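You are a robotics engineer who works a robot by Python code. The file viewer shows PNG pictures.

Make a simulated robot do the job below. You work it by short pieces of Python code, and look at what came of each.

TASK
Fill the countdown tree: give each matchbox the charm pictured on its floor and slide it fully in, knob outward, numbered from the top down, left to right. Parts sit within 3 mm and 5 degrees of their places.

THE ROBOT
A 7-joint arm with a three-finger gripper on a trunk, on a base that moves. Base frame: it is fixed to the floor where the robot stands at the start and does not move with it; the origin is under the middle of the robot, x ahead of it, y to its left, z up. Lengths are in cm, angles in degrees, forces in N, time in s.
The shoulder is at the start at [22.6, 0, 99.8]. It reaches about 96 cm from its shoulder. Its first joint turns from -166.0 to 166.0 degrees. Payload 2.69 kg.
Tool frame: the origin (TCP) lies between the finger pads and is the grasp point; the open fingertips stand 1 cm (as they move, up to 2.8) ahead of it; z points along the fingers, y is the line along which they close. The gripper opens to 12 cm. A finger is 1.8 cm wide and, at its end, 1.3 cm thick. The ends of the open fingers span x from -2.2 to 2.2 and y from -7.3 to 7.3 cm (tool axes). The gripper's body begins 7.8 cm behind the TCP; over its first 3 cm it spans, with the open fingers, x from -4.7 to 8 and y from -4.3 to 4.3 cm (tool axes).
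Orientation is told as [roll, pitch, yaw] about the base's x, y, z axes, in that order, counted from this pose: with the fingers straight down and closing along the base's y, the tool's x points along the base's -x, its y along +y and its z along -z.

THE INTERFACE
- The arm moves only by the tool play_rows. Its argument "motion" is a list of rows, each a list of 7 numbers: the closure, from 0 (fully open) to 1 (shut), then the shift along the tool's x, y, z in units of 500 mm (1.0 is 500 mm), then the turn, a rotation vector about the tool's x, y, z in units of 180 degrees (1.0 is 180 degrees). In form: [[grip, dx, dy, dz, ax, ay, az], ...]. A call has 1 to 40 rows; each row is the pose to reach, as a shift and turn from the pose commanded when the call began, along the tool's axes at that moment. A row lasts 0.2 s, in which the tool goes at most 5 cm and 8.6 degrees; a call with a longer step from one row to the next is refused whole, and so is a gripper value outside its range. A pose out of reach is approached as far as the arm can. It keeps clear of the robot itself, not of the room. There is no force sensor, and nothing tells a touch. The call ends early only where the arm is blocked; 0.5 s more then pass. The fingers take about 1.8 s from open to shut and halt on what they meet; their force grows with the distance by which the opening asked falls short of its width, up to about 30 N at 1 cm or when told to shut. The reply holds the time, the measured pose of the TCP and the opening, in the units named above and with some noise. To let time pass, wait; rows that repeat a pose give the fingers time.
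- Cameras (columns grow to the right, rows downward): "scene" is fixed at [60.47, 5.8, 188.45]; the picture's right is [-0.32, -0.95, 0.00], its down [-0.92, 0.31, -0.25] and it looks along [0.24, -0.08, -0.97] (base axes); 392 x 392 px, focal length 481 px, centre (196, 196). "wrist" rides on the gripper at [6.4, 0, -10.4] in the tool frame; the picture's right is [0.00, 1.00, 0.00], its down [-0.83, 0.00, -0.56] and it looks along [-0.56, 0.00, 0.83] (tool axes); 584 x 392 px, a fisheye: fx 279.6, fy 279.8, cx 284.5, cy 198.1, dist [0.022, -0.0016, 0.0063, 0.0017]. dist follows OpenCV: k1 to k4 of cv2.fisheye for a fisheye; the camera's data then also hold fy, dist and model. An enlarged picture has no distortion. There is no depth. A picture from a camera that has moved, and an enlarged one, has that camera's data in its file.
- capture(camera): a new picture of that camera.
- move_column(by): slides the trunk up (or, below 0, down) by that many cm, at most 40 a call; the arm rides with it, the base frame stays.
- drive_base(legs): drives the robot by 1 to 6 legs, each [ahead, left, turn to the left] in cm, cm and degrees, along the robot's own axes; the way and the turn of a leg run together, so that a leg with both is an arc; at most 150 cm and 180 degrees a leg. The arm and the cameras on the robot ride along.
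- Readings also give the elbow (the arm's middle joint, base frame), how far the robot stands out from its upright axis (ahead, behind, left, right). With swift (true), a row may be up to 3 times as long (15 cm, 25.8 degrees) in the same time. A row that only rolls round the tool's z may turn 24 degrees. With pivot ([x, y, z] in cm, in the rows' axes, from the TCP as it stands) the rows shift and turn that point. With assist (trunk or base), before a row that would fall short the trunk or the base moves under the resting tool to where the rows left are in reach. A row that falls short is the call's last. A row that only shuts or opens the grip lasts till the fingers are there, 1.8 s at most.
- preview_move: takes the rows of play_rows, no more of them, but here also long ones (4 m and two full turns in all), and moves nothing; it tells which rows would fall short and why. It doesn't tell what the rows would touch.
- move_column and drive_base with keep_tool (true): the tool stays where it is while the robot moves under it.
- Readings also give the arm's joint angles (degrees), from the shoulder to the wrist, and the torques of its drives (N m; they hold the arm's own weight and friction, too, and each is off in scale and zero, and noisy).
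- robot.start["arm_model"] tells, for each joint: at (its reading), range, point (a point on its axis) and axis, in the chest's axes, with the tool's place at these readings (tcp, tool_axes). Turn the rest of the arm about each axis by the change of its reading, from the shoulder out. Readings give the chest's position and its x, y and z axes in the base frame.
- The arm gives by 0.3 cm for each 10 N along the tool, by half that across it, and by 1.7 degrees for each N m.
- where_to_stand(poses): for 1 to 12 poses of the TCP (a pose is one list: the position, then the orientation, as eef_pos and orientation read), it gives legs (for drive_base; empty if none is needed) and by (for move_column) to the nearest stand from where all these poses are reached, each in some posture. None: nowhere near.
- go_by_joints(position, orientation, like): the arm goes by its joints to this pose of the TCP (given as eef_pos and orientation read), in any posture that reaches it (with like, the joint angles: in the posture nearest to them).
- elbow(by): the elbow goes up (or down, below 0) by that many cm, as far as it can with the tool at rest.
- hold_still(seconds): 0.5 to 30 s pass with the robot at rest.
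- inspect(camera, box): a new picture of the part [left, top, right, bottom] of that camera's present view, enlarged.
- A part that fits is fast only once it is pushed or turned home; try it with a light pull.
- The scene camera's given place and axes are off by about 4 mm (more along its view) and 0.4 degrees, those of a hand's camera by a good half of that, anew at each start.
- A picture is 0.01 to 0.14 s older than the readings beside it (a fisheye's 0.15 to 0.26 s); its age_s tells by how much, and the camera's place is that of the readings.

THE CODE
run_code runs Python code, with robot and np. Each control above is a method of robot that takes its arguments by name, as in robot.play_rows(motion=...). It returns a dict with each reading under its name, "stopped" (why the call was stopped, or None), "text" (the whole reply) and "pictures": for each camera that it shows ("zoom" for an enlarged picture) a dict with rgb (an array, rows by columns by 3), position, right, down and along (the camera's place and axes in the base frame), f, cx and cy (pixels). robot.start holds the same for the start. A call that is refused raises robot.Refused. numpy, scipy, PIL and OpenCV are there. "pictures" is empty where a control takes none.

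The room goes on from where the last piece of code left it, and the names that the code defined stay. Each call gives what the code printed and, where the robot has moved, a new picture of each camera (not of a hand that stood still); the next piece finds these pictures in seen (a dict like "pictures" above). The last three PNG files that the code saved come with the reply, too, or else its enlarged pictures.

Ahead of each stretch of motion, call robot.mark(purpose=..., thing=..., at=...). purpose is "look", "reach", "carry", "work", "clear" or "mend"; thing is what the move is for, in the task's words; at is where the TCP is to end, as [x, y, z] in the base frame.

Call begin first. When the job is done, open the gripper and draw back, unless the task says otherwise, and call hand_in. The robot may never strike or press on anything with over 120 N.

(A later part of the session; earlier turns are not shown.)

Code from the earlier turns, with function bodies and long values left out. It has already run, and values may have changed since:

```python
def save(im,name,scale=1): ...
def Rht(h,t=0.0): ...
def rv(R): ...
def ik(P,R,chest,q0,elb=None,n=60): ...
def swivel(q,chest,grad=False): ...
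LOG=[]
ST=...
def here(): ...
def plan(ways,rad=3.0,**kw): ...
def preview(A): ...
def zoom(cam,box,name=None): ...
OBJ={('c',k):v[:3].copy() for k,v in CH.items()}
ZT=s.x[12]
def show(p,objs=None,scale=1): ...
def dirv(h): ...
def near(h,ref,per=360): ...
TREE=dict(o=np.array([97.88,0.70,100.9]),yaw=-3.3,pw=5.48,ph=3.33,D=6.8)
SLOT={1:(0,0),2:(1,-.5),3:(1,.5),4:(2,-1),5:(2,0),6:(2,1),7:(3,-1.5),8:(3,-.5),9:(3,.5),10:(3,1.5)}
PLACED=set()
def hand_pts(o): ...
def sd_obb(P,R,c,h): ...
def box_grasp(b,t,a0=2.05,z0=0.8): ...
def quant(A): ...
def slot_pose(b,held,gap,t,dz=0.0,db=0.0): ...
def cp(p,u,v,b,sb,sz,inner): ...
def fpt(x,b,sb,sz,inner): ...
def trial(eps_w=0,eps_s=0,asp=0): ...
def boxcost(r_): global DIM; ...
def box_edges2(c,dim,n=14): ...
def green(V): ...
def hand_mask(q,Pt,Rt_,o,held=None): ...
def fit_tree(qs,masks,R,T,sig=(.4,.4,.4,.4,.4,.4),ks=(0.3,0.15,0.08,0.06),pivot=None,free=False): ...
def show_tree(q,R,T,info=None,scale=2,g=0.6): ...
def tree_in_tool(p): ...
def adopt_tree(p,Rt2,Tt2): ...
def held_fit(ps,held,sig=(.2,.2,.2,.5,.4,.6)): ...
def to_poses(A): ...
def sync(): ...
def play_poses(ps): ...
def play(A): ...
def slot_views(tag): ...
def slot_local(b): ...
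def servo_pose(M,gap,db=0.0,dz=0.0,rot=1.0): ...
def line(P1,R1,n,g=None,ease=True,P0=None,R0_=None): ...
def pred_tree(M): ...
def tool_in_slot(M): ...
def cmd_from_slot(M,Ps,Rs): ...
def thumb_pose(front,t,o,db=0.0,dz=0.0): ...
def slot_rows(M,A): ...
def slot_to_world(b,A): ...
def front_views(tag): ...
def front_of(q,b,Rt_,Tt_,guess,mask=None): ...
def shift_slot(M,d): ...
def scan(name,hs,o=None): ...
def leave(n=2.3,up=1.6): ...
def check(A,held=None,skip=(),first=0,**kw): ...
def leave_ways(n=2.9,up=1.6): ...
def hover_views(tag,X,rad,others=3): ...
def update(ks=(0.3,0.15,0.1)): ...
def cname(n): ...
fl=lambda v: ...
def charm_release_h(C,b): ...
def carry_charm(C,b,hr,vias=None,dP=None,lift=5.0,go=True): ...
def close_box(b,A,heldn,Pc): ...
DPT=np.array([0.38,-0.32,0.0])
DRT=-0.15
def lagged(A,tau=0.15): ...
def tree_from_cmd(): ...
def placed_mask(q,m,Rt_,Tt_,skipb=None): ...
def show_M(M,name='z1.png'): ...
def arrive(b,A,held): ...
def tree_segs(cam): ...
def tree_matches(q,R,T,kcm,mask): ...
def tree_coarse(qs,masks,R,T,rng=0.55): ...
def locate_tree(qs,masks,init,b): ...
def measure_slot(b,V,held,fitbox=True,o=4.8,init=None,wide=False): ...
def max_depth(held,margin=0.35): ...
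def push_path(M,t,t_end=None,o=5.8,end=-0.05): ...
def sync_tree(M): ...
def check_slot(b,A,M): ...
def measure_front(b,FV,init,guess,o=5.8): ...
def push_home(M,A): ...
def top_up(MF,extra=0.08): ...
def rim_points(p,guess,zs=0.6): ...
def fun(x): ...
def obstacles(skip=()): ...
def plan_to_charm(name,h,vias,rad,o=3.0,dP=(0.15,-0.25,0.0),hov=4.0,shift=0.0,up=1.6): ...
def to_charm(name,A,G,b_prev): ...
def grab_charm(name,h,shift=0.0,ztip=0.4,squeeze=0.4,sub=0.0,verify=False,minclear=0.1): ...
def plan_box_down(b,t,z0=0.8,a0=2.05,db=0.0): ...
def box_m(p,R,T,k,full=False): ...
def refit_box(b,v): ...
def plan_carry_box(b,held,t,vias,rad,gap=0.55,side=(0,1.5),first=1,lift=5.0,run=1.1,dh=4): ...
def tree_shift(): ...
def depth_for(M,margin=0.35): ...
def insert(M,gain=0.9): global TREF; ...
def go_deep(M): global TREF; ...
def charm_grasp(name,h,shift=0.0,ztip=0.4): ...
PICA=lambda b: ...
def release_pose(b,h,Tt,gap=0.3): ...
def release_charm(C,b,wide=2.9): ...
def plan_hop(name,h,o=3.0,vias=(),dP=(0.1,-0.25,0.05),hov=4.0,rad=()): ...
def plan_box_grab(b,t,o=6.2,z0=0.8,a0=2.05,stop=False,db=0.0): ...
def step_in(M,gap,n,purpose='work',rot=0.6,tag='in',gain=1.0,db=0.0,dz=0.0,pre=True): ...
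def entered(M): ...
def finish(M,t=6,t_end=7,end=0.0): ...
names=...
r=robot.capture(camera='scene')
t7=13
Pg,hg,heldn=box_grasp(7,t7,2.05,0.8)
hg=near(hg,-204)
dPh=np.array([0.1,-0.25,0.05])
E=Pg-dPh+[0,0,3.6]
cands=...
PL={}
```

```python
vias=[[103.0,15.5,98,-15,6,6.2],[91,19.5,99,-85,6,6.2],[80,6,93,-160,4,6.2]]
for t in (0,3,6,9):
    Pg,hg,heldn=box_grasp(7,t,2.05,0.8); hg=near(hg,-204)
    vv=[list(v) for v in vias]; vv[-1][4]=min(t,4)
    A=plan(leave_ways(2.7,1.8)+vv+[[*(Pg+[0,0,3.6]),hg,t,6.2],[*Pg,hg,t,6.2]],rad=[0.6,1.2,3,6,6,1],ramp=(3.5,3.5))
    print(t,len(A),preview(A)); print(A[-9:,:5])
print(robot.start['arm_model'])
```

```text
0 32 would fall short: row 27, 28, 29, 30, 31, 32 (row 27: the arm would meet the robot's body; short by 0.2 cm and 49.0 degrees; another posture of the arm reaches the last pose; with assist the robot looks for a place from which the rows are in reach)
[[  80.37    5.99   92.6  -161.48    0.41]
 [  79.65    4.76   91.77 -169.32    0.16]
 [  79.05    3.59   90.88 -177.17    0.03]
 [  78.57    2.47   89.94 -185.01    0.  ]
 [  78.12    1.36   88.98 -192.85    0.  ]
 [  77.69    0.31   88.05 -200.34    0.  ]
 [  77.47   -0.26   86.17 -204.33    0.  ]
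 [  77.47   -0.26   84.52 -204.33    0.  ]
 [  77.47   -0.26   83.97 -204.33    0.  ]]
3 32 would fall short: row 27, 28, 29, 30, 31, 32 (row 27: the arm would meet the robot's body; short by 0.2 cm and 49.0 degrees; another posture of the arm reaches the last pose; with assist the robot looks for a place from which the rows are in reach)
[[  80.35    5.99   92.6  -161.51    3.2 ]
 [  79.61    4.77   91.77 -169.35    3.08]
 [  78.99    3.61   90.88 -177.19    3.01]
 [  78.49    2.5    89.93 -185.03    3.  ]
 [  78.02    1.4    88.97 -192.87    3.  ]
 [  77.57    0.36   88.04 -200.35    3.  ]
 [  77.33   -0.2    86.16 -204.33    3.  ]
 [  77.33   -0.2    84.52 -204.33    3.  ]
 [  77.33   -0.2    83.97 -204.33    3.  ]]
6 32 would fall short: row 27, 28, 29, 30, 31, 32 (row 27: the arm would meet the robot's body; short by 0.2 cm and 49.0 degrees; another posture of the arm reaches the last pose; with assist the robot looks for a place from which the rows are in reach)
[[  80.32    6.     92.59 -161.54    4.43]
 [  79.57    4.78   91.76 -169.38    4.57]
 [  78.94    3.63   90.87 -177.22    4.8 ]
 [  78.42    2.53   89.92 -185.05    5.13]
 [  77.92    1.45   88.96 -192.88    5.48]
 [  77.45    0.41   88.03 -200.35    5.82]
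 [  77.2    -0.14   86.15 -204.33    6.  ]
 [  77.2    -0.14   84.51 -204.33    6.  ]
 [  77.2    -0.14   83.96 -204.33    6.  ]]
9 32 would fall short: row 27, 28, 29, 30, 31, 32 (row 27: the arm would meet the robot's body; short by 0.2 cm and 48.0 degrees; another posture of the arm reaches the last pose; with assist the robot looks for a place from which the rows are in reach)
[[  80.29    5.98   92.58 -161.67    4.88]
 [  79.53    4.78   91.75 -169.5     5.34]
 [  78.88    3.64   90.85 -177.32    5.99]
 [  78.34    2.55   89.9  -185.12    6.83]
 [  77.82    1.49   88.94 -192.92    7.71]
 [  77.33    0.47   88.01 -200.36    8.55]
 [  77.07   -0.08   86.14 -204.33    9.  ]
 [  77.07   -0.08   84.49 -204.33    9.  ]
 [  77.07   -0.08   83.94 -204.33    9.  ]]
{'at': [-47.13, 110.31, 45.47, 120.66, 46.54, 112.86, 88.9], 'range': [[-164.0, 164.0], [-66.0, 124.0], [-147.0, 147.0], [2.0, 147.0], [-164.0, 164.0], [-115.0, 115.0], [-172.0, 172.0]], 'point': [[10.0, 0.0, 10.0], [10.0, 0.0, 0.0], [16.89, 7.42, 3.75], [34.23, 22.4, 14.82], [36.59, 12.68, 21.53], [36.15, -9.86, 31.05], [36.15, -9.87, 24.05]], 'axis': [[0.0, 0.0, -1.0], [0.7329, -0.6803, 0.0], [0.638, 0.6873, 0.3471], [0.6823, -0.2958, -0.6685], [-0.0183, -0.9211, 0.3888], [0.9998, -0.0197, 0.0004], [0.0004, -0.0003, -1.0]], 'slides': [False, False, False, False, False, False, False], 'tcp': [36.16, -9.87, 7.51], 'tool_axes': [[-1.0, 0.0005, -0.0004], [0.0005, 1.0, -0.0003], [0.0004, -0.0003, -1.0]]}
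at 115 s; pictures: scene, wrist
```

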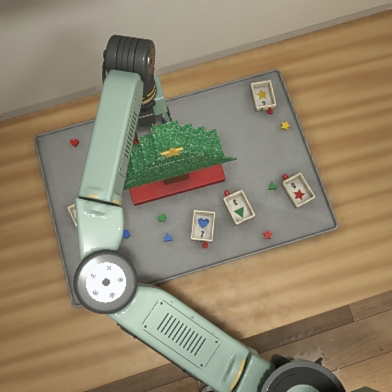

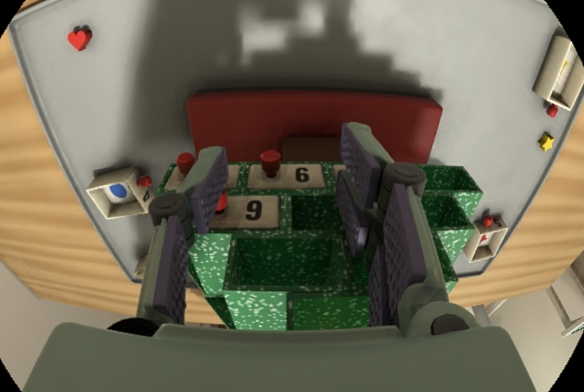

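```python
print([ (l['clock'],l['joint angles'],l['eef_pos'],l['orientation']) for l in LOG if 'joint angles' in l and l['joint angles'][6]>110])
def tryend(E,h,t,vias):
    A=plan(leave_ways(2.7,1.8)+vias+[[*E,h,t,6.2]],rad=[0.6,1.2]+[5]*len(vias),ramp=(3.5,3.5))
    s=preview(A); import re
    m=re.search(r'\(row (\d+):',s)
    print(np.round(E,1),h,t,len(A),s[:210], np.round(A[int(m.group(1))-1],1) if m else '')
for h in (-150,-170,-180,-190,-204):
    tryend([77,0,87.5],h,10,[[103.0,15.5,98,h*0.08,6,6.2],[91,19.5,99,h*0.42,6,6.2],[80,6,93,h*0.8,6,6.2]])
print('other side')
for h in (-204,):
    tryend([77,0,87.5],h,10,[[104.0,-12,98,h*0.15,6,6.2],[92,-18,99,h*0.5,6,6.2],[80,-7,93,h*0.85,6,6.2]])
```

```text
[(12.9, [-27.3, 94.8, 85.4, 94.4, 85.0, 94.2, 136.1], [94.18, -22.58, 86.14], [0.1, -0.2, -23.8]), (13.5, [-27.8, 94.7, 85.4, 94.8, 85.1, 94.1, 136.2], [94.2, -22.19, 86.03], [0.1, -0.2, -23.8])]
[77.   0.  87.5] -150 10 24 every row is in reach 
[77.   0.  87.5] -170 10 27 every row is in reach 
[77.   0.  87.5] -180 10 28 every row is in reach 
[77.   0.  87.5] -190 10 29 would fall short: row 27, 28, 29 (row 27: the arm would meet the robot's body; short by 0.2 cm and 51.0 degrees; another posture of the arm reaches the last pose; with assist the robot looks for a place from wh [  77.3    0.7   88.1 -185.6    9.5    6.2]
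[77.   0.  87.5] -204 10 31 would fall short: row 27, 28, 29, 30, 31 (row 27: the arm would meet the robot's body; short by 0.2 cm and 47.0 degrees; another posture of the arm reaches the last pose; with assist the robot looks for a place [  78.3    2.5   89.8 -186.8    8.3    6.2]
other side
[77.   0.  87.5] -204 10 30 would fall short: row 26, 27, 28, 29, 30 (row 26: the arm would meet the robot's body; short by 0.4 cm and 57.0 degrees; another posture of the arm reaches the last pose; with assist the robot looks for a place [  78.7   -4.    90.7 -186.4    7.7    6.2]
at 115 s; pictures: scene, wrist
```

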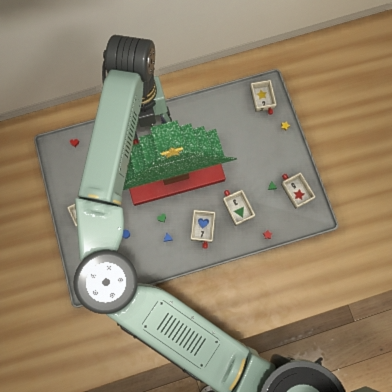

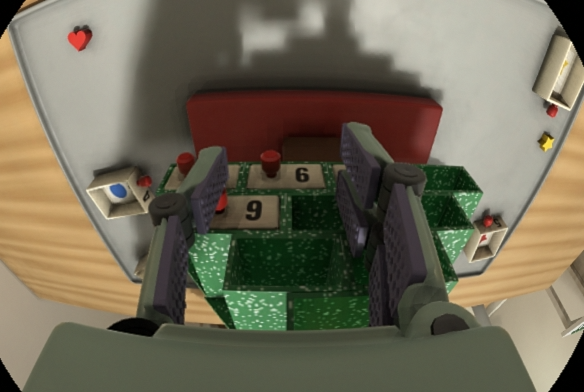

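```python
def rows_for(poses):
    rows=[]; prev=np.zeros(3)
    for P,R,g in poses:
        v=rv(ST['R'].T@R); n=np.linalg.norm(v)
        if n>1e-6:
            v2=v*(1-2*np.pi/n)
            if np.linalg.norm(v2-prev)<np.linalg.norm(v-prev): v=v2
        prev=v
        rows.append([float(g)]+list(ST['R'].T@(P-ST['P'])/50)+list(v/np.pi))
    return [[float(v) for v in r] for r in rows]
t7=13
Pg,hg,heldn=box_grasp(7,t7,2.05,0.8); hg=near(hg,-204); E=Pg-dPh+[0,0,3.6]
ST['dP']=DPT.copy()
for k,(vias,rad) in {'a':([[104.0,15,98,-18,6,6.2],[91,20,99,-90,6,6.2],[79.5,6,93,-168,10,6.2]],[4,6,6]),
                     'b':([[104.0,13,100,-18,6,6.2],[91,17,102,-90,6,6.2],[79,5,95,-168,10,6.2]],[4,6,6]),
                     'c':([[104.5,-12,98,-30,6,6.2],[92,-19,99,-100,6,6.2],[80,-8,93,-172,10,6.2]],[4,6,6])}.items():
    A=plan(leave_ways(2.7,1.8)+vias+[[*E,hg,t7,6.2]],rad=[0.6,1.2]+rad,ramp=(3.5,3.5)); PL[k]=A
    print(k,len(A),'rows',preview(A)); check(A,skip=('floor',),first=2,n=6); check(lagged(A),skip=('floor',),first=6,sub=1,arm=False,n=4)
print(np.round(rows_for(to_poses(PL['a']))[-6:],3))
```

```text
a 31 rows every row is in reach
clear: finger-panel 1.22@17, finger-7 1.64@29, finger-knob6 1.91@0, link-panel 2.11@17.5, finger-row3 2.12@3.5, finger-row2 2.41@0 | arm [('wall', (7.7, 2.0)), ('star', (8.55, 0.0))]
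   q min [-85. 101.  74.  55.  74.  77. -24.] max [-40. 109.  89. 142.  82. 106. 146.] ikerr 0.00 sw 83
clear: finger-panel 1.23@33, finger-7 1.66@60, finger-row3 1.83@6, finger-knob6 1.85@3 | arm []
b 30 rows every row is in reach
clear: finger-panel 1.26@15.5, finger-7 1.64@28, finger-knob6 1.97@0, finger-row2 2.19@2.5, finger-row3 2.28@0, link-panel 2.29@16 | arm [('wall', (7.67, 2.0)), ('star', (8.6, 0.0))]
   q min [-85. 101.  71.  56.  74.  77. -24.] max [-40. 111.  89. 142.  82. 108. 146.] ikerr 0.00 sw 83
clear: finger-panel 1.31@30, finger-7 1.66@58, finger-row2 1.95@5, link-panel 2.24@32 | arm []
c 30 rows every row is in reach
clear: finger-7 1.64@28, finger-knob6 1.98@0, finger-row3 2.28@0, finger-row2 2.46@0, link-row2 2.55@0, link-row1 2.63@0 | arm [('wall', (7.11, 4.0)), ('star', (7.79, 3.0))]
   q min [-85. 101.  74.  60.  74.  77. -24.] max [-24. 109.  89. 142.  82. 106. 146.] ikerr 0.00 sw 83
clear: finger-7 1.64@58, finger-knob6 2.47@0, finger-row3 2.51@0, finger-row2 2.62@0 | arm []
[[ 0.48 -0.42  0.02  0.12  0.15  0.    0.97]
 [ 0.48 -0.43  0.04  0.14  0.17  0.    1.01]
 [ 0.48 -0.44  0.07  0.16  0.18  0.01  1.05]
 [ 0.48 -0.44  0.08  0.18  0.19  0.01  1.08]
 [ 0.48 -0.45  0.09  0.19  0.19  0.01  1.1 ]
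 [ 0.48 -0.45  0.1   0.19  0.2   0.01  1.1 ]]
at 115 s; pictures: scene, wrist
```

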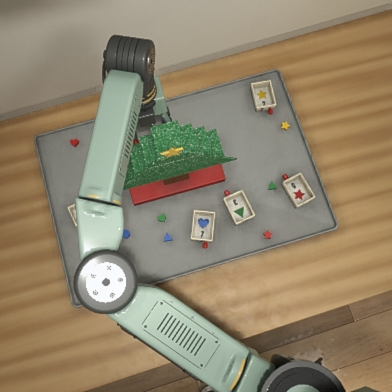

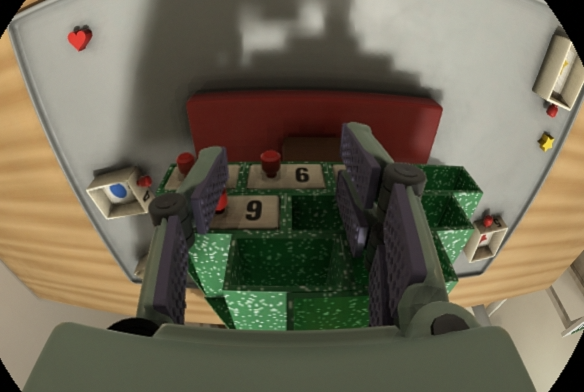

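```python
A=PL['c']
robot.mark(purpose='reach',thing='matchbox 7',at=fl(Pg)); play(A)
v=hover_views('hov7',np.r_[OBJ[('b',7)][:2],ZT+1.5],4.6); update(); R_,T_,info=refit_box(7,v); print(OBJ[('b',7)],ST['dP'],ST['dR'],here())
save(show(v,scale=1.5),'z1.png')
A,heldn,Pc,res=plan_box_down(7,t7,0.8,2.05)
```

```text
t=121.4 pos [76.96  0.1  87.36] ori [0.0, -13.3, -24.8] open 6.14 | dP [ 0.16 -0.15 -0.09] dR [-0.12 -0.27 -0.47] | q [-83.  86.  75. 143.  88.  91. 145.] elb [51.89, 31.25, 102.45] chest [33.67, -4.07, 103.61] 
147 med res px 0.29 S [-0.58 -0.03 -0.34 -0.25 -0.24  0.21] W [ 0.13 -0.25  0.09  0.07 -0.24  0.06] sdW [0.02 0.03 0.03 0.05 0.05 0.05] ZT 80.39+-0.05 bias [-0.32 -0.32] {'L': 6.643, 'W': 4.838, 'H': 2.597, 't': 0.3, 'r': 0.08, 'rv': 0.25, 'rt': 0.14, 'rb': 0.15, 'star': 1.106, 'tri': 1.223, 'disc': 0.934, 'heart': 1.051, 'q': 0.58, 'th': 1.066}
stop noise [-0.3   0.1   0.06 -0.1   0.33 -0.43] offs [ 0.05 -0.26  0.04] [-0.03 -0.11  0.18]
box 7 refit [ 0.07 -0.01  0.07  0.01 -0.05  0.02] 61 0.36
[ 79.28  -1.04 155.61] [ 0.05 -0.26  0.04] [-0.03 -0.11  0.18] [  76.8     0.25   87.45 -204.33   13.      6.2 ]
clear: finger-floor 0.43@6, finger-7 0.70@3.5, finger-k7 1.58@6, finger-btri 1.92@4.5, link-7 2.56@6, link-k7 3.50@6 | arm [('star', (14.19, 6.0)), ('panel', (14.89, 6.0))]
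   q min [-83.  84.  75. 143.  88.  90. 144.] max [-82.  86.  81. 144.  94.  92. 145.] ikerr 0.00 sw 99
at 121 s; pictures: scene, wrist, z1.png
```

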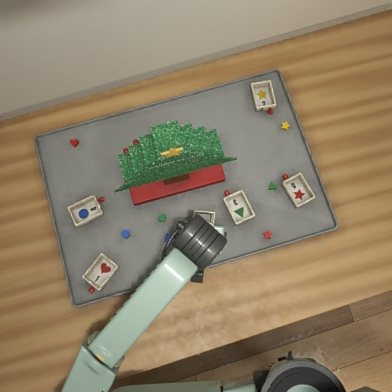

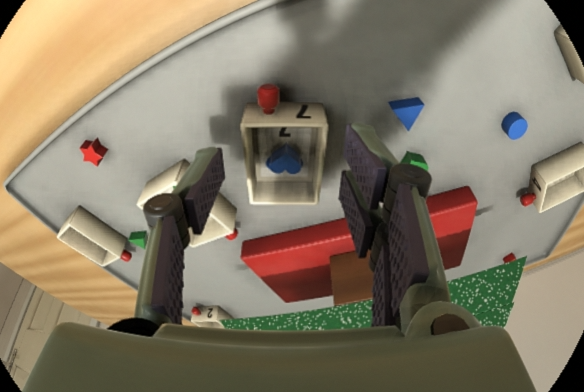

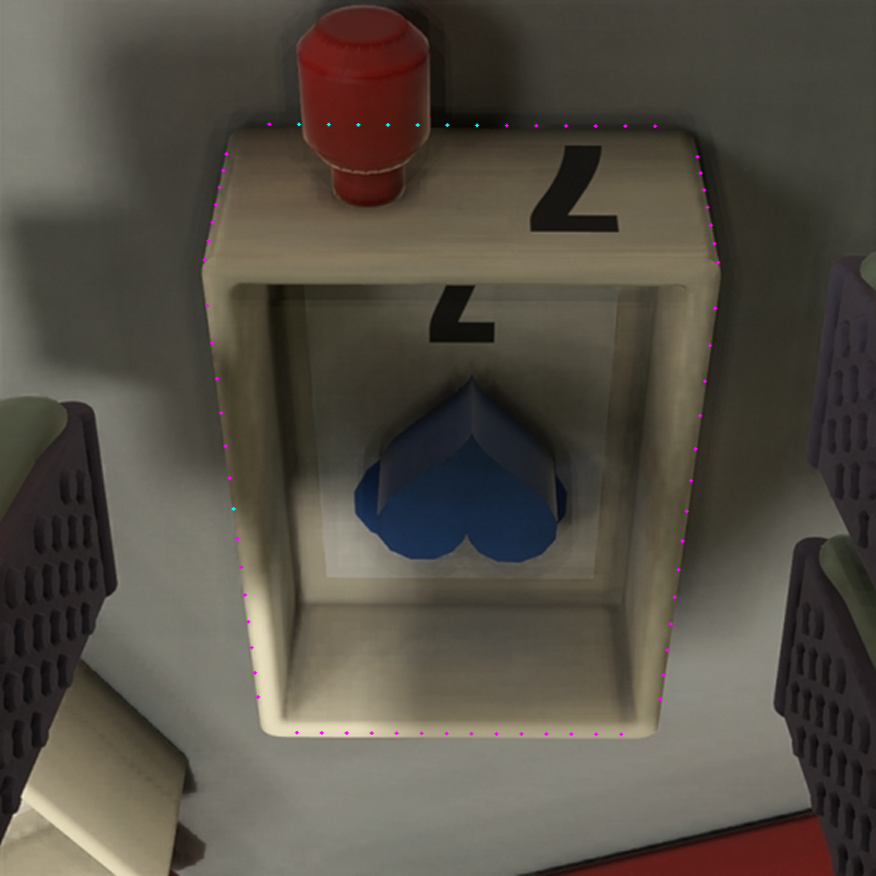

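```python
HELD=close_box(7,A,heldn,Pc)
vias=[[84,-15,93.5,-150],[97,-22,94,-70],[104.8,-14,93,-15]]
A=plan_carry_box(7,HELD,t7,vias,[6,6,4],side=(-1.5,1.0),lift=5.5)
print(np.round(A[:,:5],1))
```

```text
t=123.7 pos [76.86  0.2  83.97] ori [0.1, -13.3, -24.7] open 4.81 | dP [ 0.07 -0.12  0.12] dR [-0.04 -0.31 -0.16] | q [-84.  83.  81. 144.  95.  90. 146.] elb [51.04, 31.16, 99.8] chest [33.56, -4.05, 103.71] 
box in hand: moved [-0.06  0.02  0.06  0.2  -0.23 -0.41] [0.01 0.01 0.01] 115 0.46 opening 4.81
34 rows; every row is in reach
clear: arm-star -0.14@31, box-panel -0.07@8.5, box-row4 0.56@33, box-row3 0.63@33, body-wall 2.43@26, finger-btri 2.85@0, box-3 3.00@0 | arm [('star', (-0.14, 31.0)), ('panel', (3.5, 32.0))]
   q min [-82.  84.  69.  49.  87.  91. -32.] max [-14.  95.  80. 143.  94. 118. 145.] ikerr 0.00 sw 99
clear: box-panel -0.06@17, box-row4 0.57@69, box-row3 0.64@69, body-wall 2.53@52, finger-btri 2.87@0, box-3 2.92@2 | arm []
[[  76.8    0.3   84.6 -204.    13. ]
 [  76.8    0.3   86.7 -202.4   13. ]
 [  77.4   -0.9   89.5 -196.7   13. ]
 [  78.5   -3.2   90.3 -188.7   13. ]
 [  79.6   -5.7   91.  -180.8   13. ]
 [  80.7   -8.1   91.6 -172.8   13. ]
 [  81.9  -10.5   92.3 -164.8   13. ]
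 [  83.1  -12.4   92.8 -156.9   13. ]
 [  84.3  -13.9   93.1 -148.9   13. ]
 [  85.5  -15.2   93.3 -140.9   13. ]
 [  86.8  -16.2   93.5 -133.    13. ]
 [  88.1  -17.1   93.6 -125.    13. ]
 [  89.4  -17.9   93.7 -117.    13. ]
 [  90.7  -18.6   93.8 -109.1   13. ]
 [  91.9  -19.3   93.8 -101.1   13. ]
 [  93.2  -19.8   93.8  -93.1   13. ]
 [  94.5  -20.2   93.9  -85.2   13. ]
 [  95.7  -20.3   93.8  -77.2   13. ]
 [  97.   -20.2   93.8  -69.2   13. ]
 [  98.2  -19.9   93.8  -61.3   13. ]
 [  99.3  -19.3   93.7  -53.3   13. ]
 [ 100.5  -18.4   93.5  -45.3   13. ]
 [ 101.6  -17.3   93.4  -37.4   13. ]
 [ 102.7  -16.1   93.3  -29.4   13. ]
 [ 103.7  -14.7   93.1  -21.4   13. ]
 [ 104.5  -12.9   92.9  -13.5   13. ]
 [ 104.7  -10.7   92.6   -6.8   13. ]
 [ 104.7   -9.    92.3   -3.2   13. ]
 [ 104.7   -8.4   92.1   -2.5   13. ]
 [ 104.7   -8.    91.9   -2.4   13. ]
 [ 104.7   -7.6   91.6   -2.4   13. ]
 [ 104.2   -7.4   91.5   -2.4   13. ]
 [ 103.8   -7.4   91.5   -2.4   13. ]
 [ 103.6   -7.4   91.5   -2.4   13. ]]
at 124 s; pictures: scene, wrist, z1.png
```

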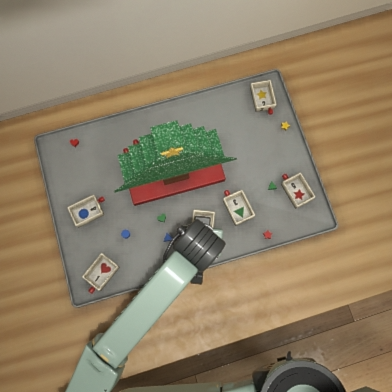

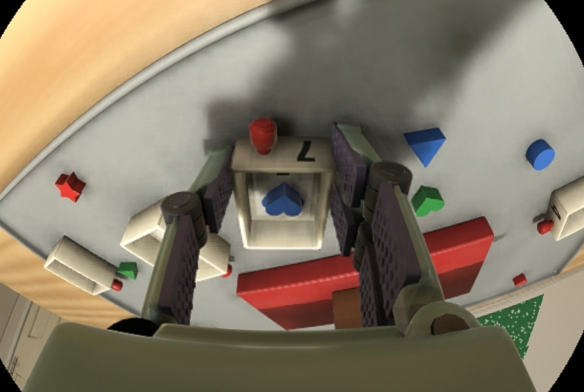

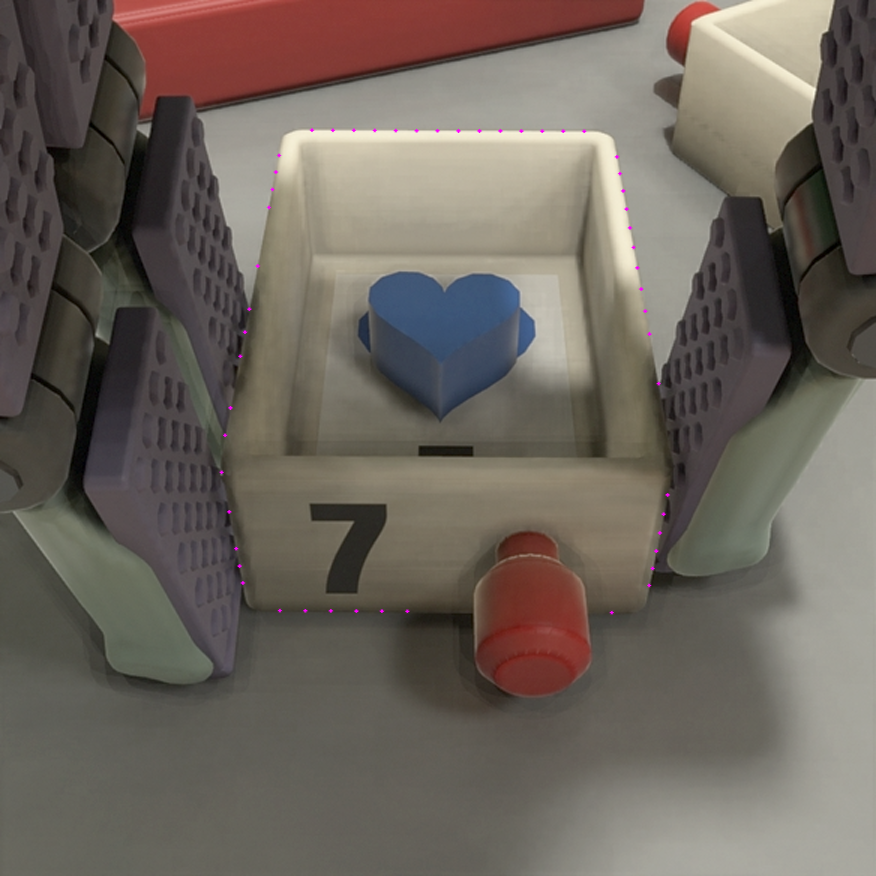

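```python
def simq(A,q,start,ch):
    B=np.vstack([start,A]); s=np.linspace(0,len(B)-1,(len(B)-1)*2+1); B=np.stack([np.interp(s,np.arange(len(B)),B[:,j]) for j in range(6)],1); out=[]
    for a in B: q,e=ik(a[:3],Rht(a[3],a[4]),ch,q,None,n=25); out.append(q.copy())
    return np.array(out)
ch=np.array(ST['last']['chest position'])
Q=simq(PL['c'],[-45.5,104.9,87.8,74.0,73.1,102.2,-26.9],np.array([100.44,3.89,94.24,-2.88,7.04,5.8]),ch)
print(np.round(Q[::10]),np.round(Q[-1]),[round(swivel(q,ch)) for q in Q[::6]])
print([(l['clock'],round(swivel(np.array(l['joint angles']),np.array(l['chest position']))),l['eef_pos']) for l in LOG if 'joint angles' in l][4:])
vias=[[82.5,-17.5,93.5,-150],[97,-23,94,-70],[104.8,-14,93,-15]]
A=plan_carry_box(7,HELD,t7,vias,[6,6,4],side=(-1.5,1.0),lift=5.5)
for sw in (90,80,70,60): check(A,HELD,skip=('floor',),first=1,sw=sw,n=3)
```

```text
[[-45. 105.  88.  74.  73. 102. -27.]
 [-30. 107.  88.  63.  74. 105. -15.]
 [-27. 107.  84.  75.  75. 106.   8.]
 [-32. 107.  78.  95.  76. 105.  33.]
 [-44. 101.  73. 117.  79. 104.  65.]
 [-63.  90.  69. 136.  85. 101. 106.]
 [-81.  80.  72. 142.  90.  98. 145.]] [-81.  80.  72. 142.  90.  98. 145.] [83, 83, 83, 83, 84, 85, 87, 91, 96, 103, 106]
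[(10.2, 86, [72.47, -22.58, 83.47]), (12.9, 90, [94.18, -22.58, 86.14]), (13.5, 90, [94.2, -22.19, 86.03]), (15.5, 85, [90.32, -22.07, 87.05]), (16.9, 61, [90.33, -22.07, 87.07]), (18.6, 69, [90.34, -22.27, 83.93]), (24.1, 69, [105.32, -5.41, 94.94]), (26.0, 69, [105.25, 8.71, 91.34]), (26.9, 69, [104.2, 8.75, 91.45]), (27.9, 69, [103.66, 8.7, 91.52]), (29.2, 68, [101.34, 8.9, 91.48]), (32.5, 68, [101.35, 6.23, 90.79]), (33.2, 68, [101.07, 6.23, 90.71]), (33.9, 68, [100.73, 6.18, 90.84]), (36.9, 75, [83.51, 26.55, 87.3]), (39.0, 74, [83.03, 26.34, 83.8]), (41.1, 76, [75.03, 14.82, 86.39]), (41.8, 76, [75.09, 14.62, 86.03]), (44.2, 71, [78.9, 13.84, 83.79]), (48.1, 75, [104.37, 3.12, 91.49]), (49.0, 75, [103.74, 3.35, 91.0]), (49.7, 75, [103.65, 3.46, 91.4]), (50.9, 75, [103.17, 3.38, 91.48]), (52.4, 75, [100.85, 3.52, 91.33]), (55.7, 75, [100.84, 0.73, 90.85]), (59.4, 77, [73.46, 8.32, 87.51]), (60.7, 77, [73.43, 8.14, 83.44]), (61.5, 77, [73.43, 8.15, 83.45]), (65.3, 73, [108.49, 26.41, 86.27]), (65.9, 73, [108.35, 26.6, 86.1]), (68.4, 68, [105.33, 26.89, 86.72]), (70.1, 65, [105.5, 27.08, 84.64]), (77.1, 77, [104.0, -1.97, 92.22]), (78.5, 77, [102.8, -2.1, 92.17]), (79.8, 77, [100.83, -2.03, 92.21]), (83.2, 77, [100.46, -4.69, 90.71]), (86.6, 80, [84.59, 21.6, 87.73]), (87.9, 79, [84.58, 21.72, 83.49]), (88.8, 79, [84.58, 21.86, 83.46]), (92.5, 75, [80.03, -1.59, 86.2]), (93.0, 74, [80.03, -1.6, 86.18]), (95.7, 77, [76.98, -17.71, 87.54]), (97.7, 77, [76.88, -17.79, 83.6]), (102.0, 88, [99.91, 20.33, 86.29]), (103.1, 88, [99.87, 20.22, 86.02]), (105.6, 86, [103.43, 20.45, 83.75]), (108.7, 86, [104.23, 6.05, 94.64]), (109.5, 87, [103.6, 6.26, 94.59]), (110.4, 83, [103.2, 6.12, 94.49]), (111.9, 83, [100.53, 6.34, 94.55]), (115.1, 83, [100.58, 3.65, 94.34]), (121.4, 99, [76.96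, 0.1, 87.36]), (123.7, 99, [76.86, 0.2, 83.97])]
34 rows; every row is in reach
clear: arm-star -0.14@31, box-row4 0.56@33, box-row3 0.63@33, box-panel 1.80@10, body-wall 2.43@26, finger-btri 2.85@0, box-3 3.00@0 | arm [('star', (-0.14, 31.0)), ('panel', (3.5, 32.0))]
   q min [-82.  84.  69.  49.  87.  91. -32.] max [-14.  95.  80. 143.  94. 118. 145.] ikerr 0.00 sw 99
clear: box-row4 0.57@69, box-row3 0.64@69, box-panel 1.73@20, body-wall 2.53@52, finger-btri 2.87@0, box-3 2.90@2 | arm []
clear: box-row4 0.56@33, box-row3 0.63@33, arm-star 1.60@30 | arm [('star', (1.6, 30.0)), ('wall', (3.52, 26.0))]
   q min [-84.  92.  73.  49.  79.  82. -31.] max [-15. 100.  86. 143.  91. 113. 144.] ikerr 0.00 sw 90
clear: box-row4 0.56@33, box-row3 0.63@33, box-panel 1.80@10 | arm [('star', (3.37, 31.0)), ('wall', (3.52, 26.0))]
   q min [-85. 102.  76.  49.  70.  72. -30.] max [-15. 107.  95. 143.  87. 108. 144.] ikerr 0.00 sw 80
clear: box-row4 0.56@33, box-row3 0.63@33, box-panel 1.80@10 | arm [('wall', (3.52, 26.0)), ('star', (4.99, 30.0))]
   q min [-86. 107.  79.  49.  62.  63. -28.] max [-14. 116. 104. 143.  84. 104. 145.] ikerr 0.00 sw 70
clear: box-row4 0.56@33, box-row3 0.63@33, box-panel 1.80@10 | arm [('wall', (3.52, 26.0)), ('star', (6.38, 30.0))]
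   q min [-87. 111.  81.  49.  54.  53. -25.] max [-12. 124. 114. 143.  80. 100. 147.] ikerr 0.00 sw 60
at 124 s; pictures: scene, wrist
```

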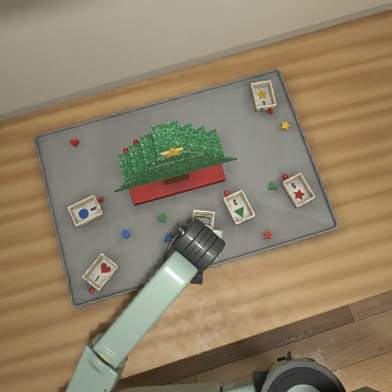

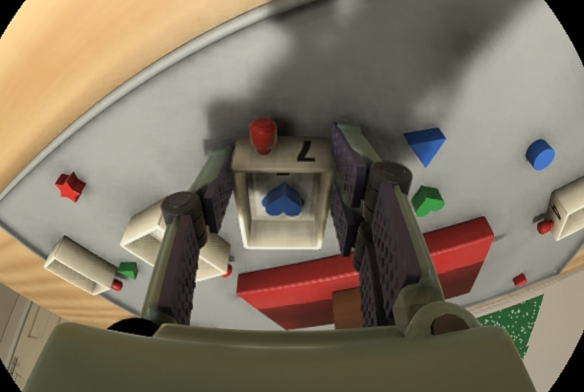

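```python
Q=simq(A,ST['last']['joint angles'],here(),ch); print([round(swivel(q,ch)) for q in Q[::6]],round(swivel(Q[-1],ch)))
for P in ([100.8,-7.4,91.5],[100.5,-10.1,90.8]):
    for sw in (95,88,80,70): 
        r=check(np.array([[*P,-2.5,13,5.8]]),skip=('floor',),sw=sw,quiet=True); print(P,sw,[(k,v) for k,v in r if k[0]=='arm'][:2])
```

```text
[99, 98, 88, 82, 79, 77, 76, 76, 77, 77, 77, 77] 77
[100.8, -7.4, 91.5] 95 [(('arm', 'star'), (1.1, 0.0)), (('arm', 'panel'), (4.66, 1.0))]
[100.8, -7.4, 91.5] 88 [(('arm', 'star'), (2.44, 1.0)), (('arm', 'panel'), (6.14, 1.0))]
[100.8, -7.4, 91.5] 80 [(('arm', 'star'), (3.94, 0.0)), (('arm', 'wall'), (7.46, 1.0))]
[100.8, -7.4, 91.5] 70 [(('arm', 'star'), (5.63, 0.0)), (('arm', 'wall'), (7.46, 1.0))]
[100.5, -10.1, 90.8] 95 [(('arm', 'star'), (0.39, 1.0)), (('arm', 'panel'), (4.08, 0.0))]
[100.5, -10.1, 90.8] 88 [(('arm', 'star'), (1.87, 0.0)), (('arm', 'panel'), (5.58, 1.0))]
[100.5, -10.1, 90.8] 80 [(('arm', 'star'), (3.41, 1.0)), (('arm', 'row1'), (7.2, 0.0))]
[100.5, -10.1, 90.8] 70 [(('arm', 'star'), (5.14, 1.0)), (('arm', 'wall'), (7.7, 0.0))]
at 124 s; pictures: none, as the robot has not moved
```

```python
M=arrive(7,A,HELD); TREF=zoom('scene',[175,125,245,195]); print('swivel',swivel(np.array(ST['last']['joint angles']),np.array(ST['last']['chest position'])))
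```

```text
t=130.9 pos [103.68  -7.68  91.37] ori [0.1, -13.2, 177.2] open 4.81 | dP [ 0.07 -0.32 -0.08] dR [-0.09  0.2  -0.34] | q [-26. 105.  98.  58.  66. 103. -29.] elb [76.52, 7.86, 112.66] chest [33.57, -4.05, 103.7] 
box back in slot frame (out,right,up) [ 0.417  0.029 -0.011] turn [ 0.012 -0.156 -0.345] | tree off [ 0.141 -0.024  0.012] [0.135 0.16  0.339] sd [0.022 0.008 0.011] 34/38 0.47 (29.2, 24.9) | box [ 0.002  0.006 -0.014 -0.052  0.238 -0.007] 113 0.28
swivel 75.55566907871209
at 131 s; pictures: scene, wrist, z1.png
```

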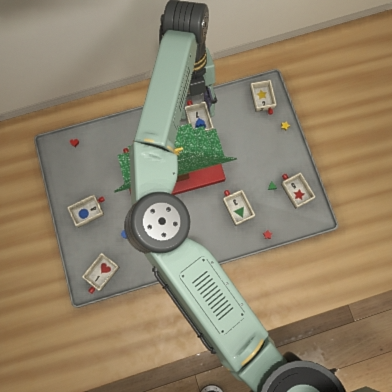

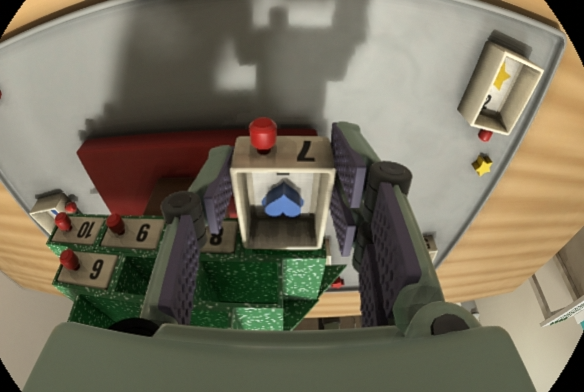

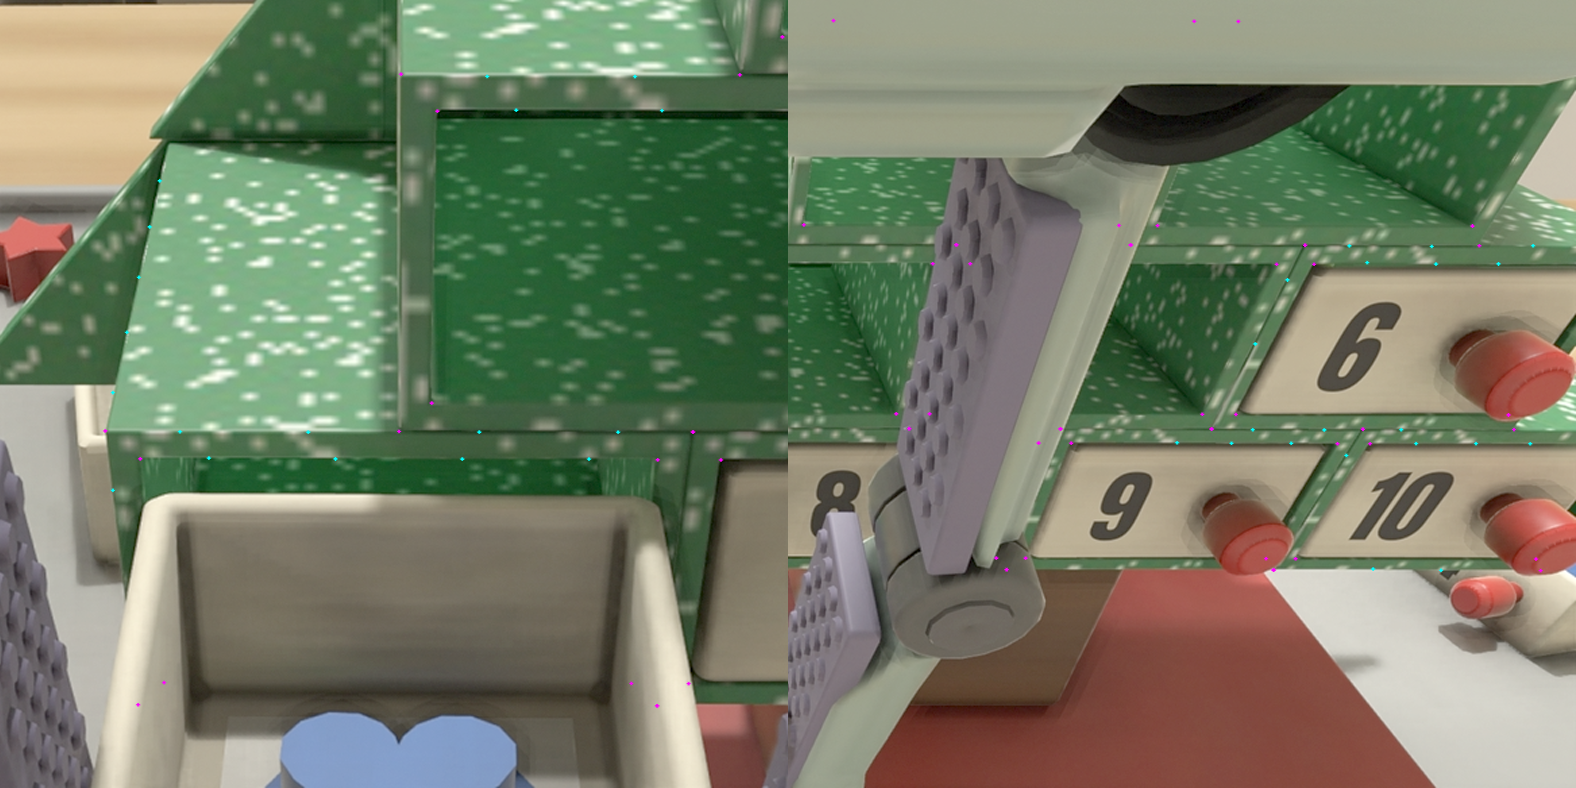

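```python
M=step_in(M,-0.45,3,gain=0.8,dz=0.025); print(entered(M))
```

```text
t=132.1 pos [102.75  -7.58  91.48] ori [0.0, -13.0, 177.6] open 4.81 | dP [-0.   -0.25  0.  ] dR [ 0.   -0.09 -0.17] | q [-28. 106.  98.  62.  66. 102. -32.] elb [76.41, 9.25, 112.89] chest [33.56, -4.05, 103.71] 
   torques [-0.5, 21.96, -7.75, -2.2, -0.45, 0.39, -0.02]
box back in slot frame (out,right,up) [-0.454 -0.041  0.076] turn [ 0.087 -0.246  0.056] | tree off [ 0.004  0.046 -0.055] [-0.081  0.183 -0.194] sd [0.024 0.007 0.009] 29/30 0.51 (28.5, 22.1)
   tree shift cm (right,down) [(0.001, 0.0), (0.001, 0.0), (0.001, 0.0), (0.0, 0.0)]
True
at 132 s; pictures: scene, wrist, z1.png
```

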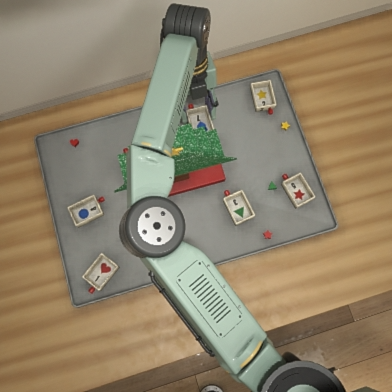

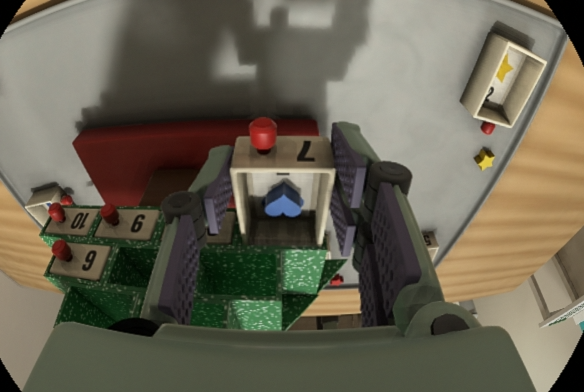

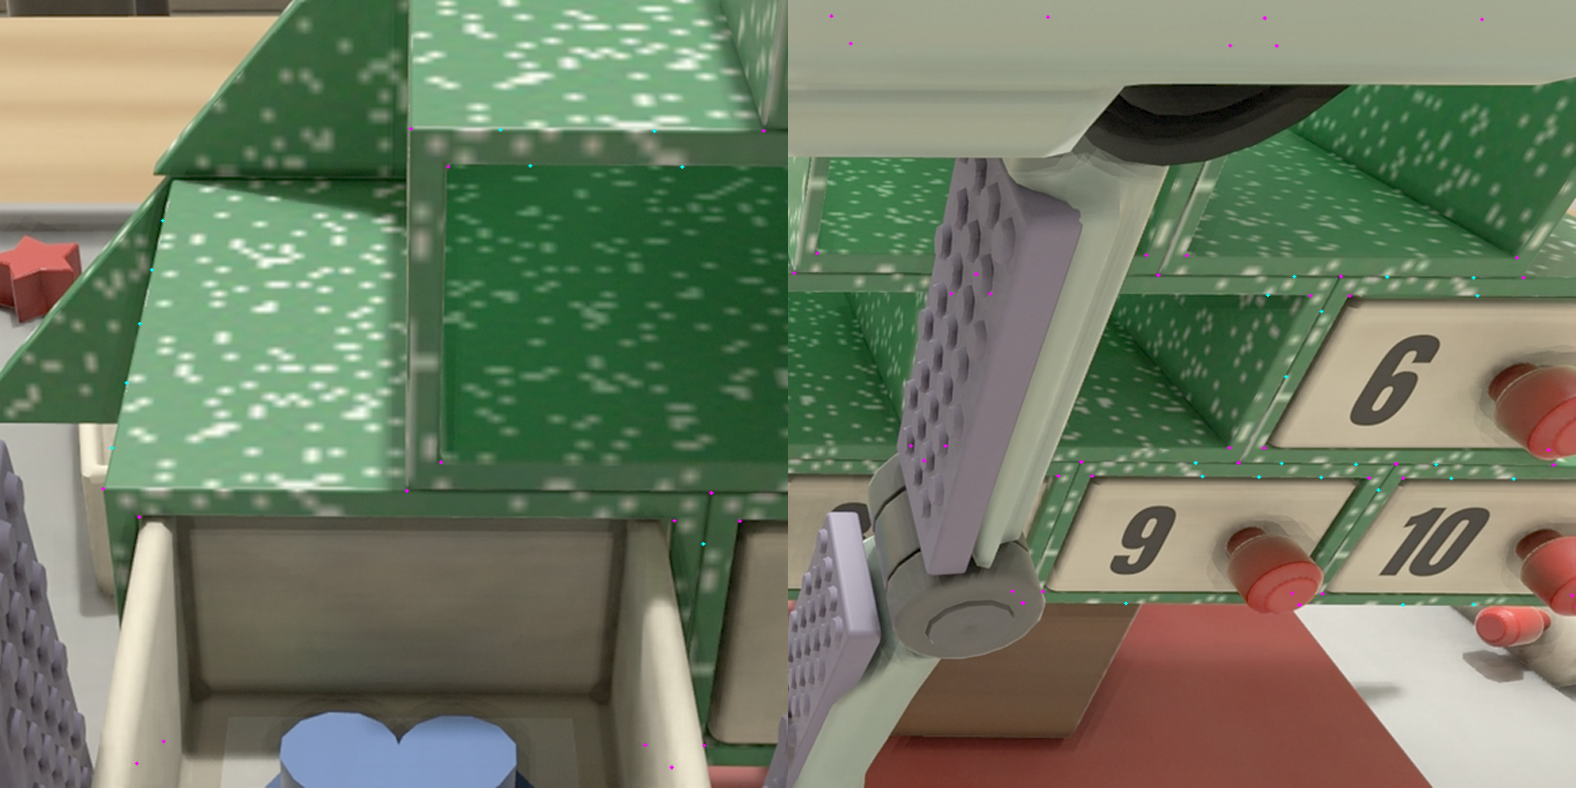

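```python
print('depth',depth_for(M))
a=here(); d=depth_for(M); a[:3]-=dirv(TREE['yaw'])*(d+M['e'][0]); check(np.array([a]),skip=('floor',))
```

```text
depth 2.9359359338758164
clear: finger-row4 0.50@1, body-row1 1.30@0, finger-row3 2.11@1, link-row3 2.39@1, finger-knob8 2.43@1, link-row2 2.60@1 | arm [('star', (4.78, 1.0)), ('wall', (7.95, 0.0))]
   q min [-31. 106.  97.  69.  65. 101. -35.] max [-31. 106.  97.  69.  65. 101. -35.] ikerr 0.00 sw 75
at 132 s; pictures: none, as the robot has not moved
```

```python
M=go_deep(M); check_slot(7,push_path(M,13,13,end=0.0),M)
```

```text
depth 2.9359359338758164
t=133.4 pos [100.2   -7.52  91.54] ori [0.0, -13.0, 177.6] open 4.81 | dP [-0.08 -0.34  0.09] dR [ 0.03 -0.17 -0.15] | q [-32. 106.  96.  70.  65. 100. -35.] elb [74.74, 11.38, 113.51] chest [33.55, -4.05, 103.71] 
   torques [0.31, 20.5, -8.04, -2.96, -0.38, 0.36, 0.02]
box back in slot frame (out,right,up) [-2.824 -0.006  0.029] turn [ 0.031 -0.14   0.11 ] | tree off [-0.112 -0.006  0.018] [ 0.03  -0.032 -0.07 ] sd [0.019 0.007 0.009] 26/30 0.48 (29.0, 23.4)
   tree shift cm (right,down) [(0.0, -0.0), (0.0, -0.0), (0.0, -0.0), (0.0, -0.0)]
clear: finger-row4 0.52@1, body-row1 1.26@0, finger-knob8 1.61@0, finger-row3 2.01@14, link-row3 2.18@14, body-row2 2.30@14 | arm [('wall', (3.7, 6.0)), ('star', (3.71, 6.0))]
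   q min [-31. 104.  97.  53.  65. 100. -37.] max [-21. 106.  99.  70.  67. 103. -27.] ikerr 0.00 sw 75
at 133 s; pictures: scene, wrist, z1.png
```

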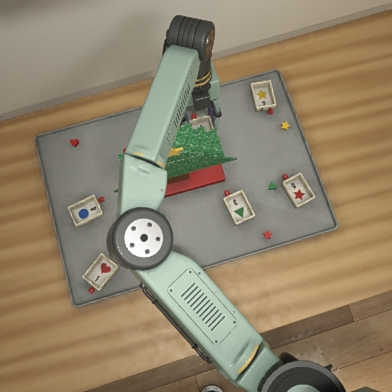

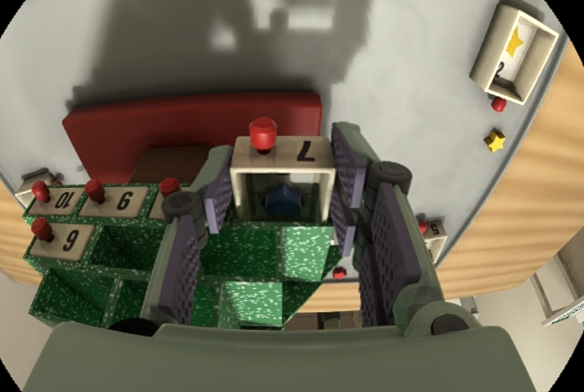

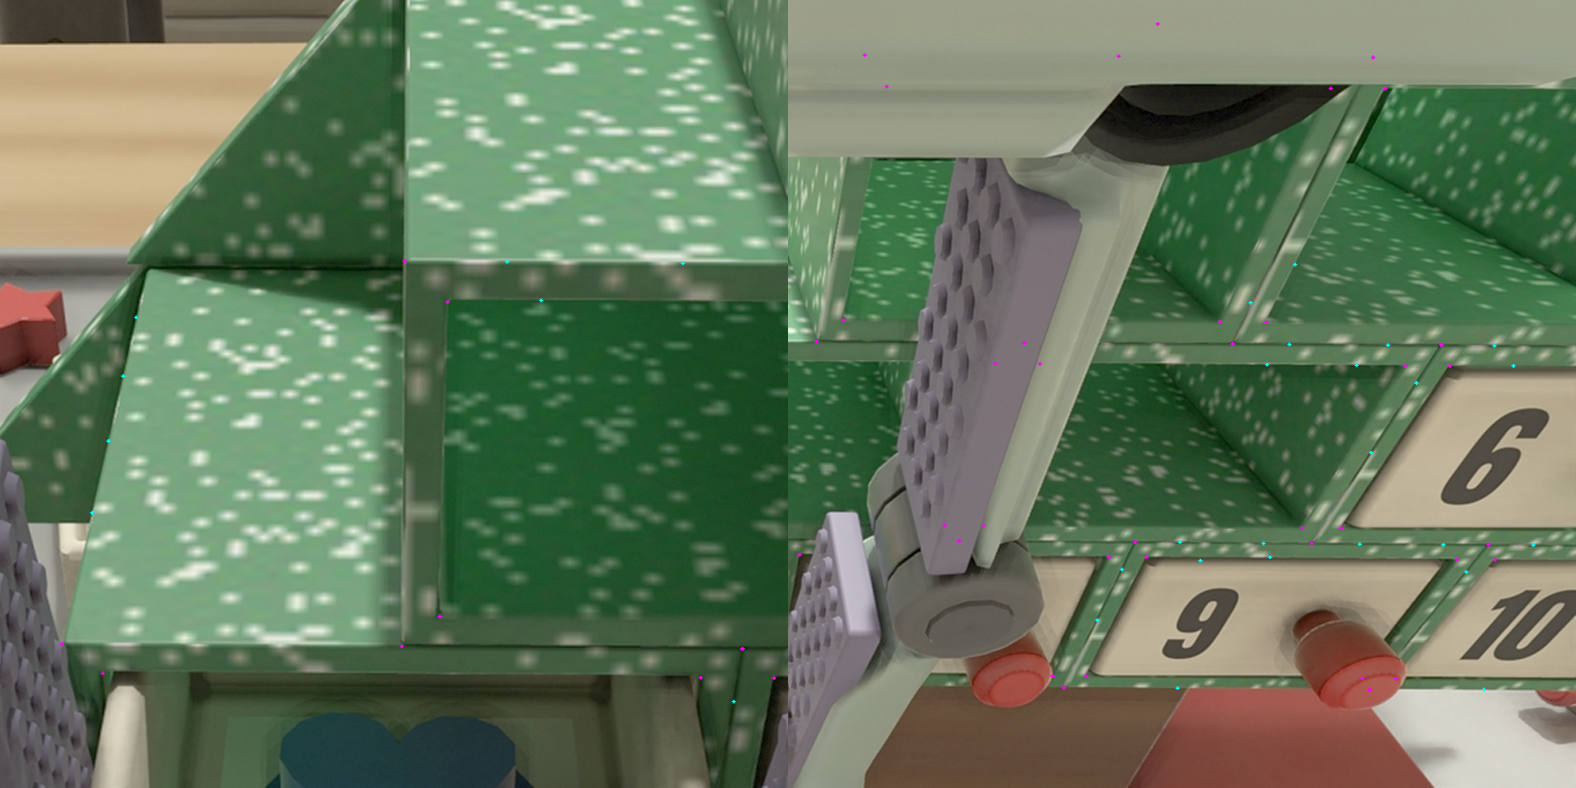

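```python
MF=finish(M,13,13,end=0.0)
print(OBJ[('c','rstar')],OBJ[('b',5)],OBJ[('c','gtri')],OBJ[('b',3)])
scan('rstar',[OBJ[('c','rstar')][2]-90+72*k for k in (-2,-1,0,1,2)])
```

```text
t=136.9 pos [100.14 -10.05  91.  ] ori [0.1, -13.0, 177.0] open 5.75 | dP [ 0.24 -0.23  0.15] dR [-0.2 -0.3 -0.2] | q [-30. 106.  96.  71.  65. 100. -38.] elb [75.58, 10.02, 113.33] chest [33.58, -4.05, 103.71] 
   torques [-0.19, 19.25, -7.54, -1.62, -0.82, 1.01, -0.14]
   tree shift cm (right,down) [(0.001, 0.001), (0.001, 0.001), (0.001, 0.002), (0.001, 0.001)]
front 0.070 (n=9), by the thumb 0.103, thumb off knob [0.07 0.13] | tree [0.02 0.02 0.02] 43 0.54 (36.0, 33.4)
   tree vs model [-0.06 -0.04 -0.14] yaw -3.13
[ 72.91 -14.35  53.15] [ 80.19 -24.47   9.21] [ 83.21 -19.34 106.51] [ 80.77 -10.18   6.26]
rstar ['-181: rim 0.50', '-109: rim -0.29', '-37: rim -0.27', '35: rim 0.23', '107: rim -0.23']
at 137 s; pictures: scene, wrist, z2.png
```

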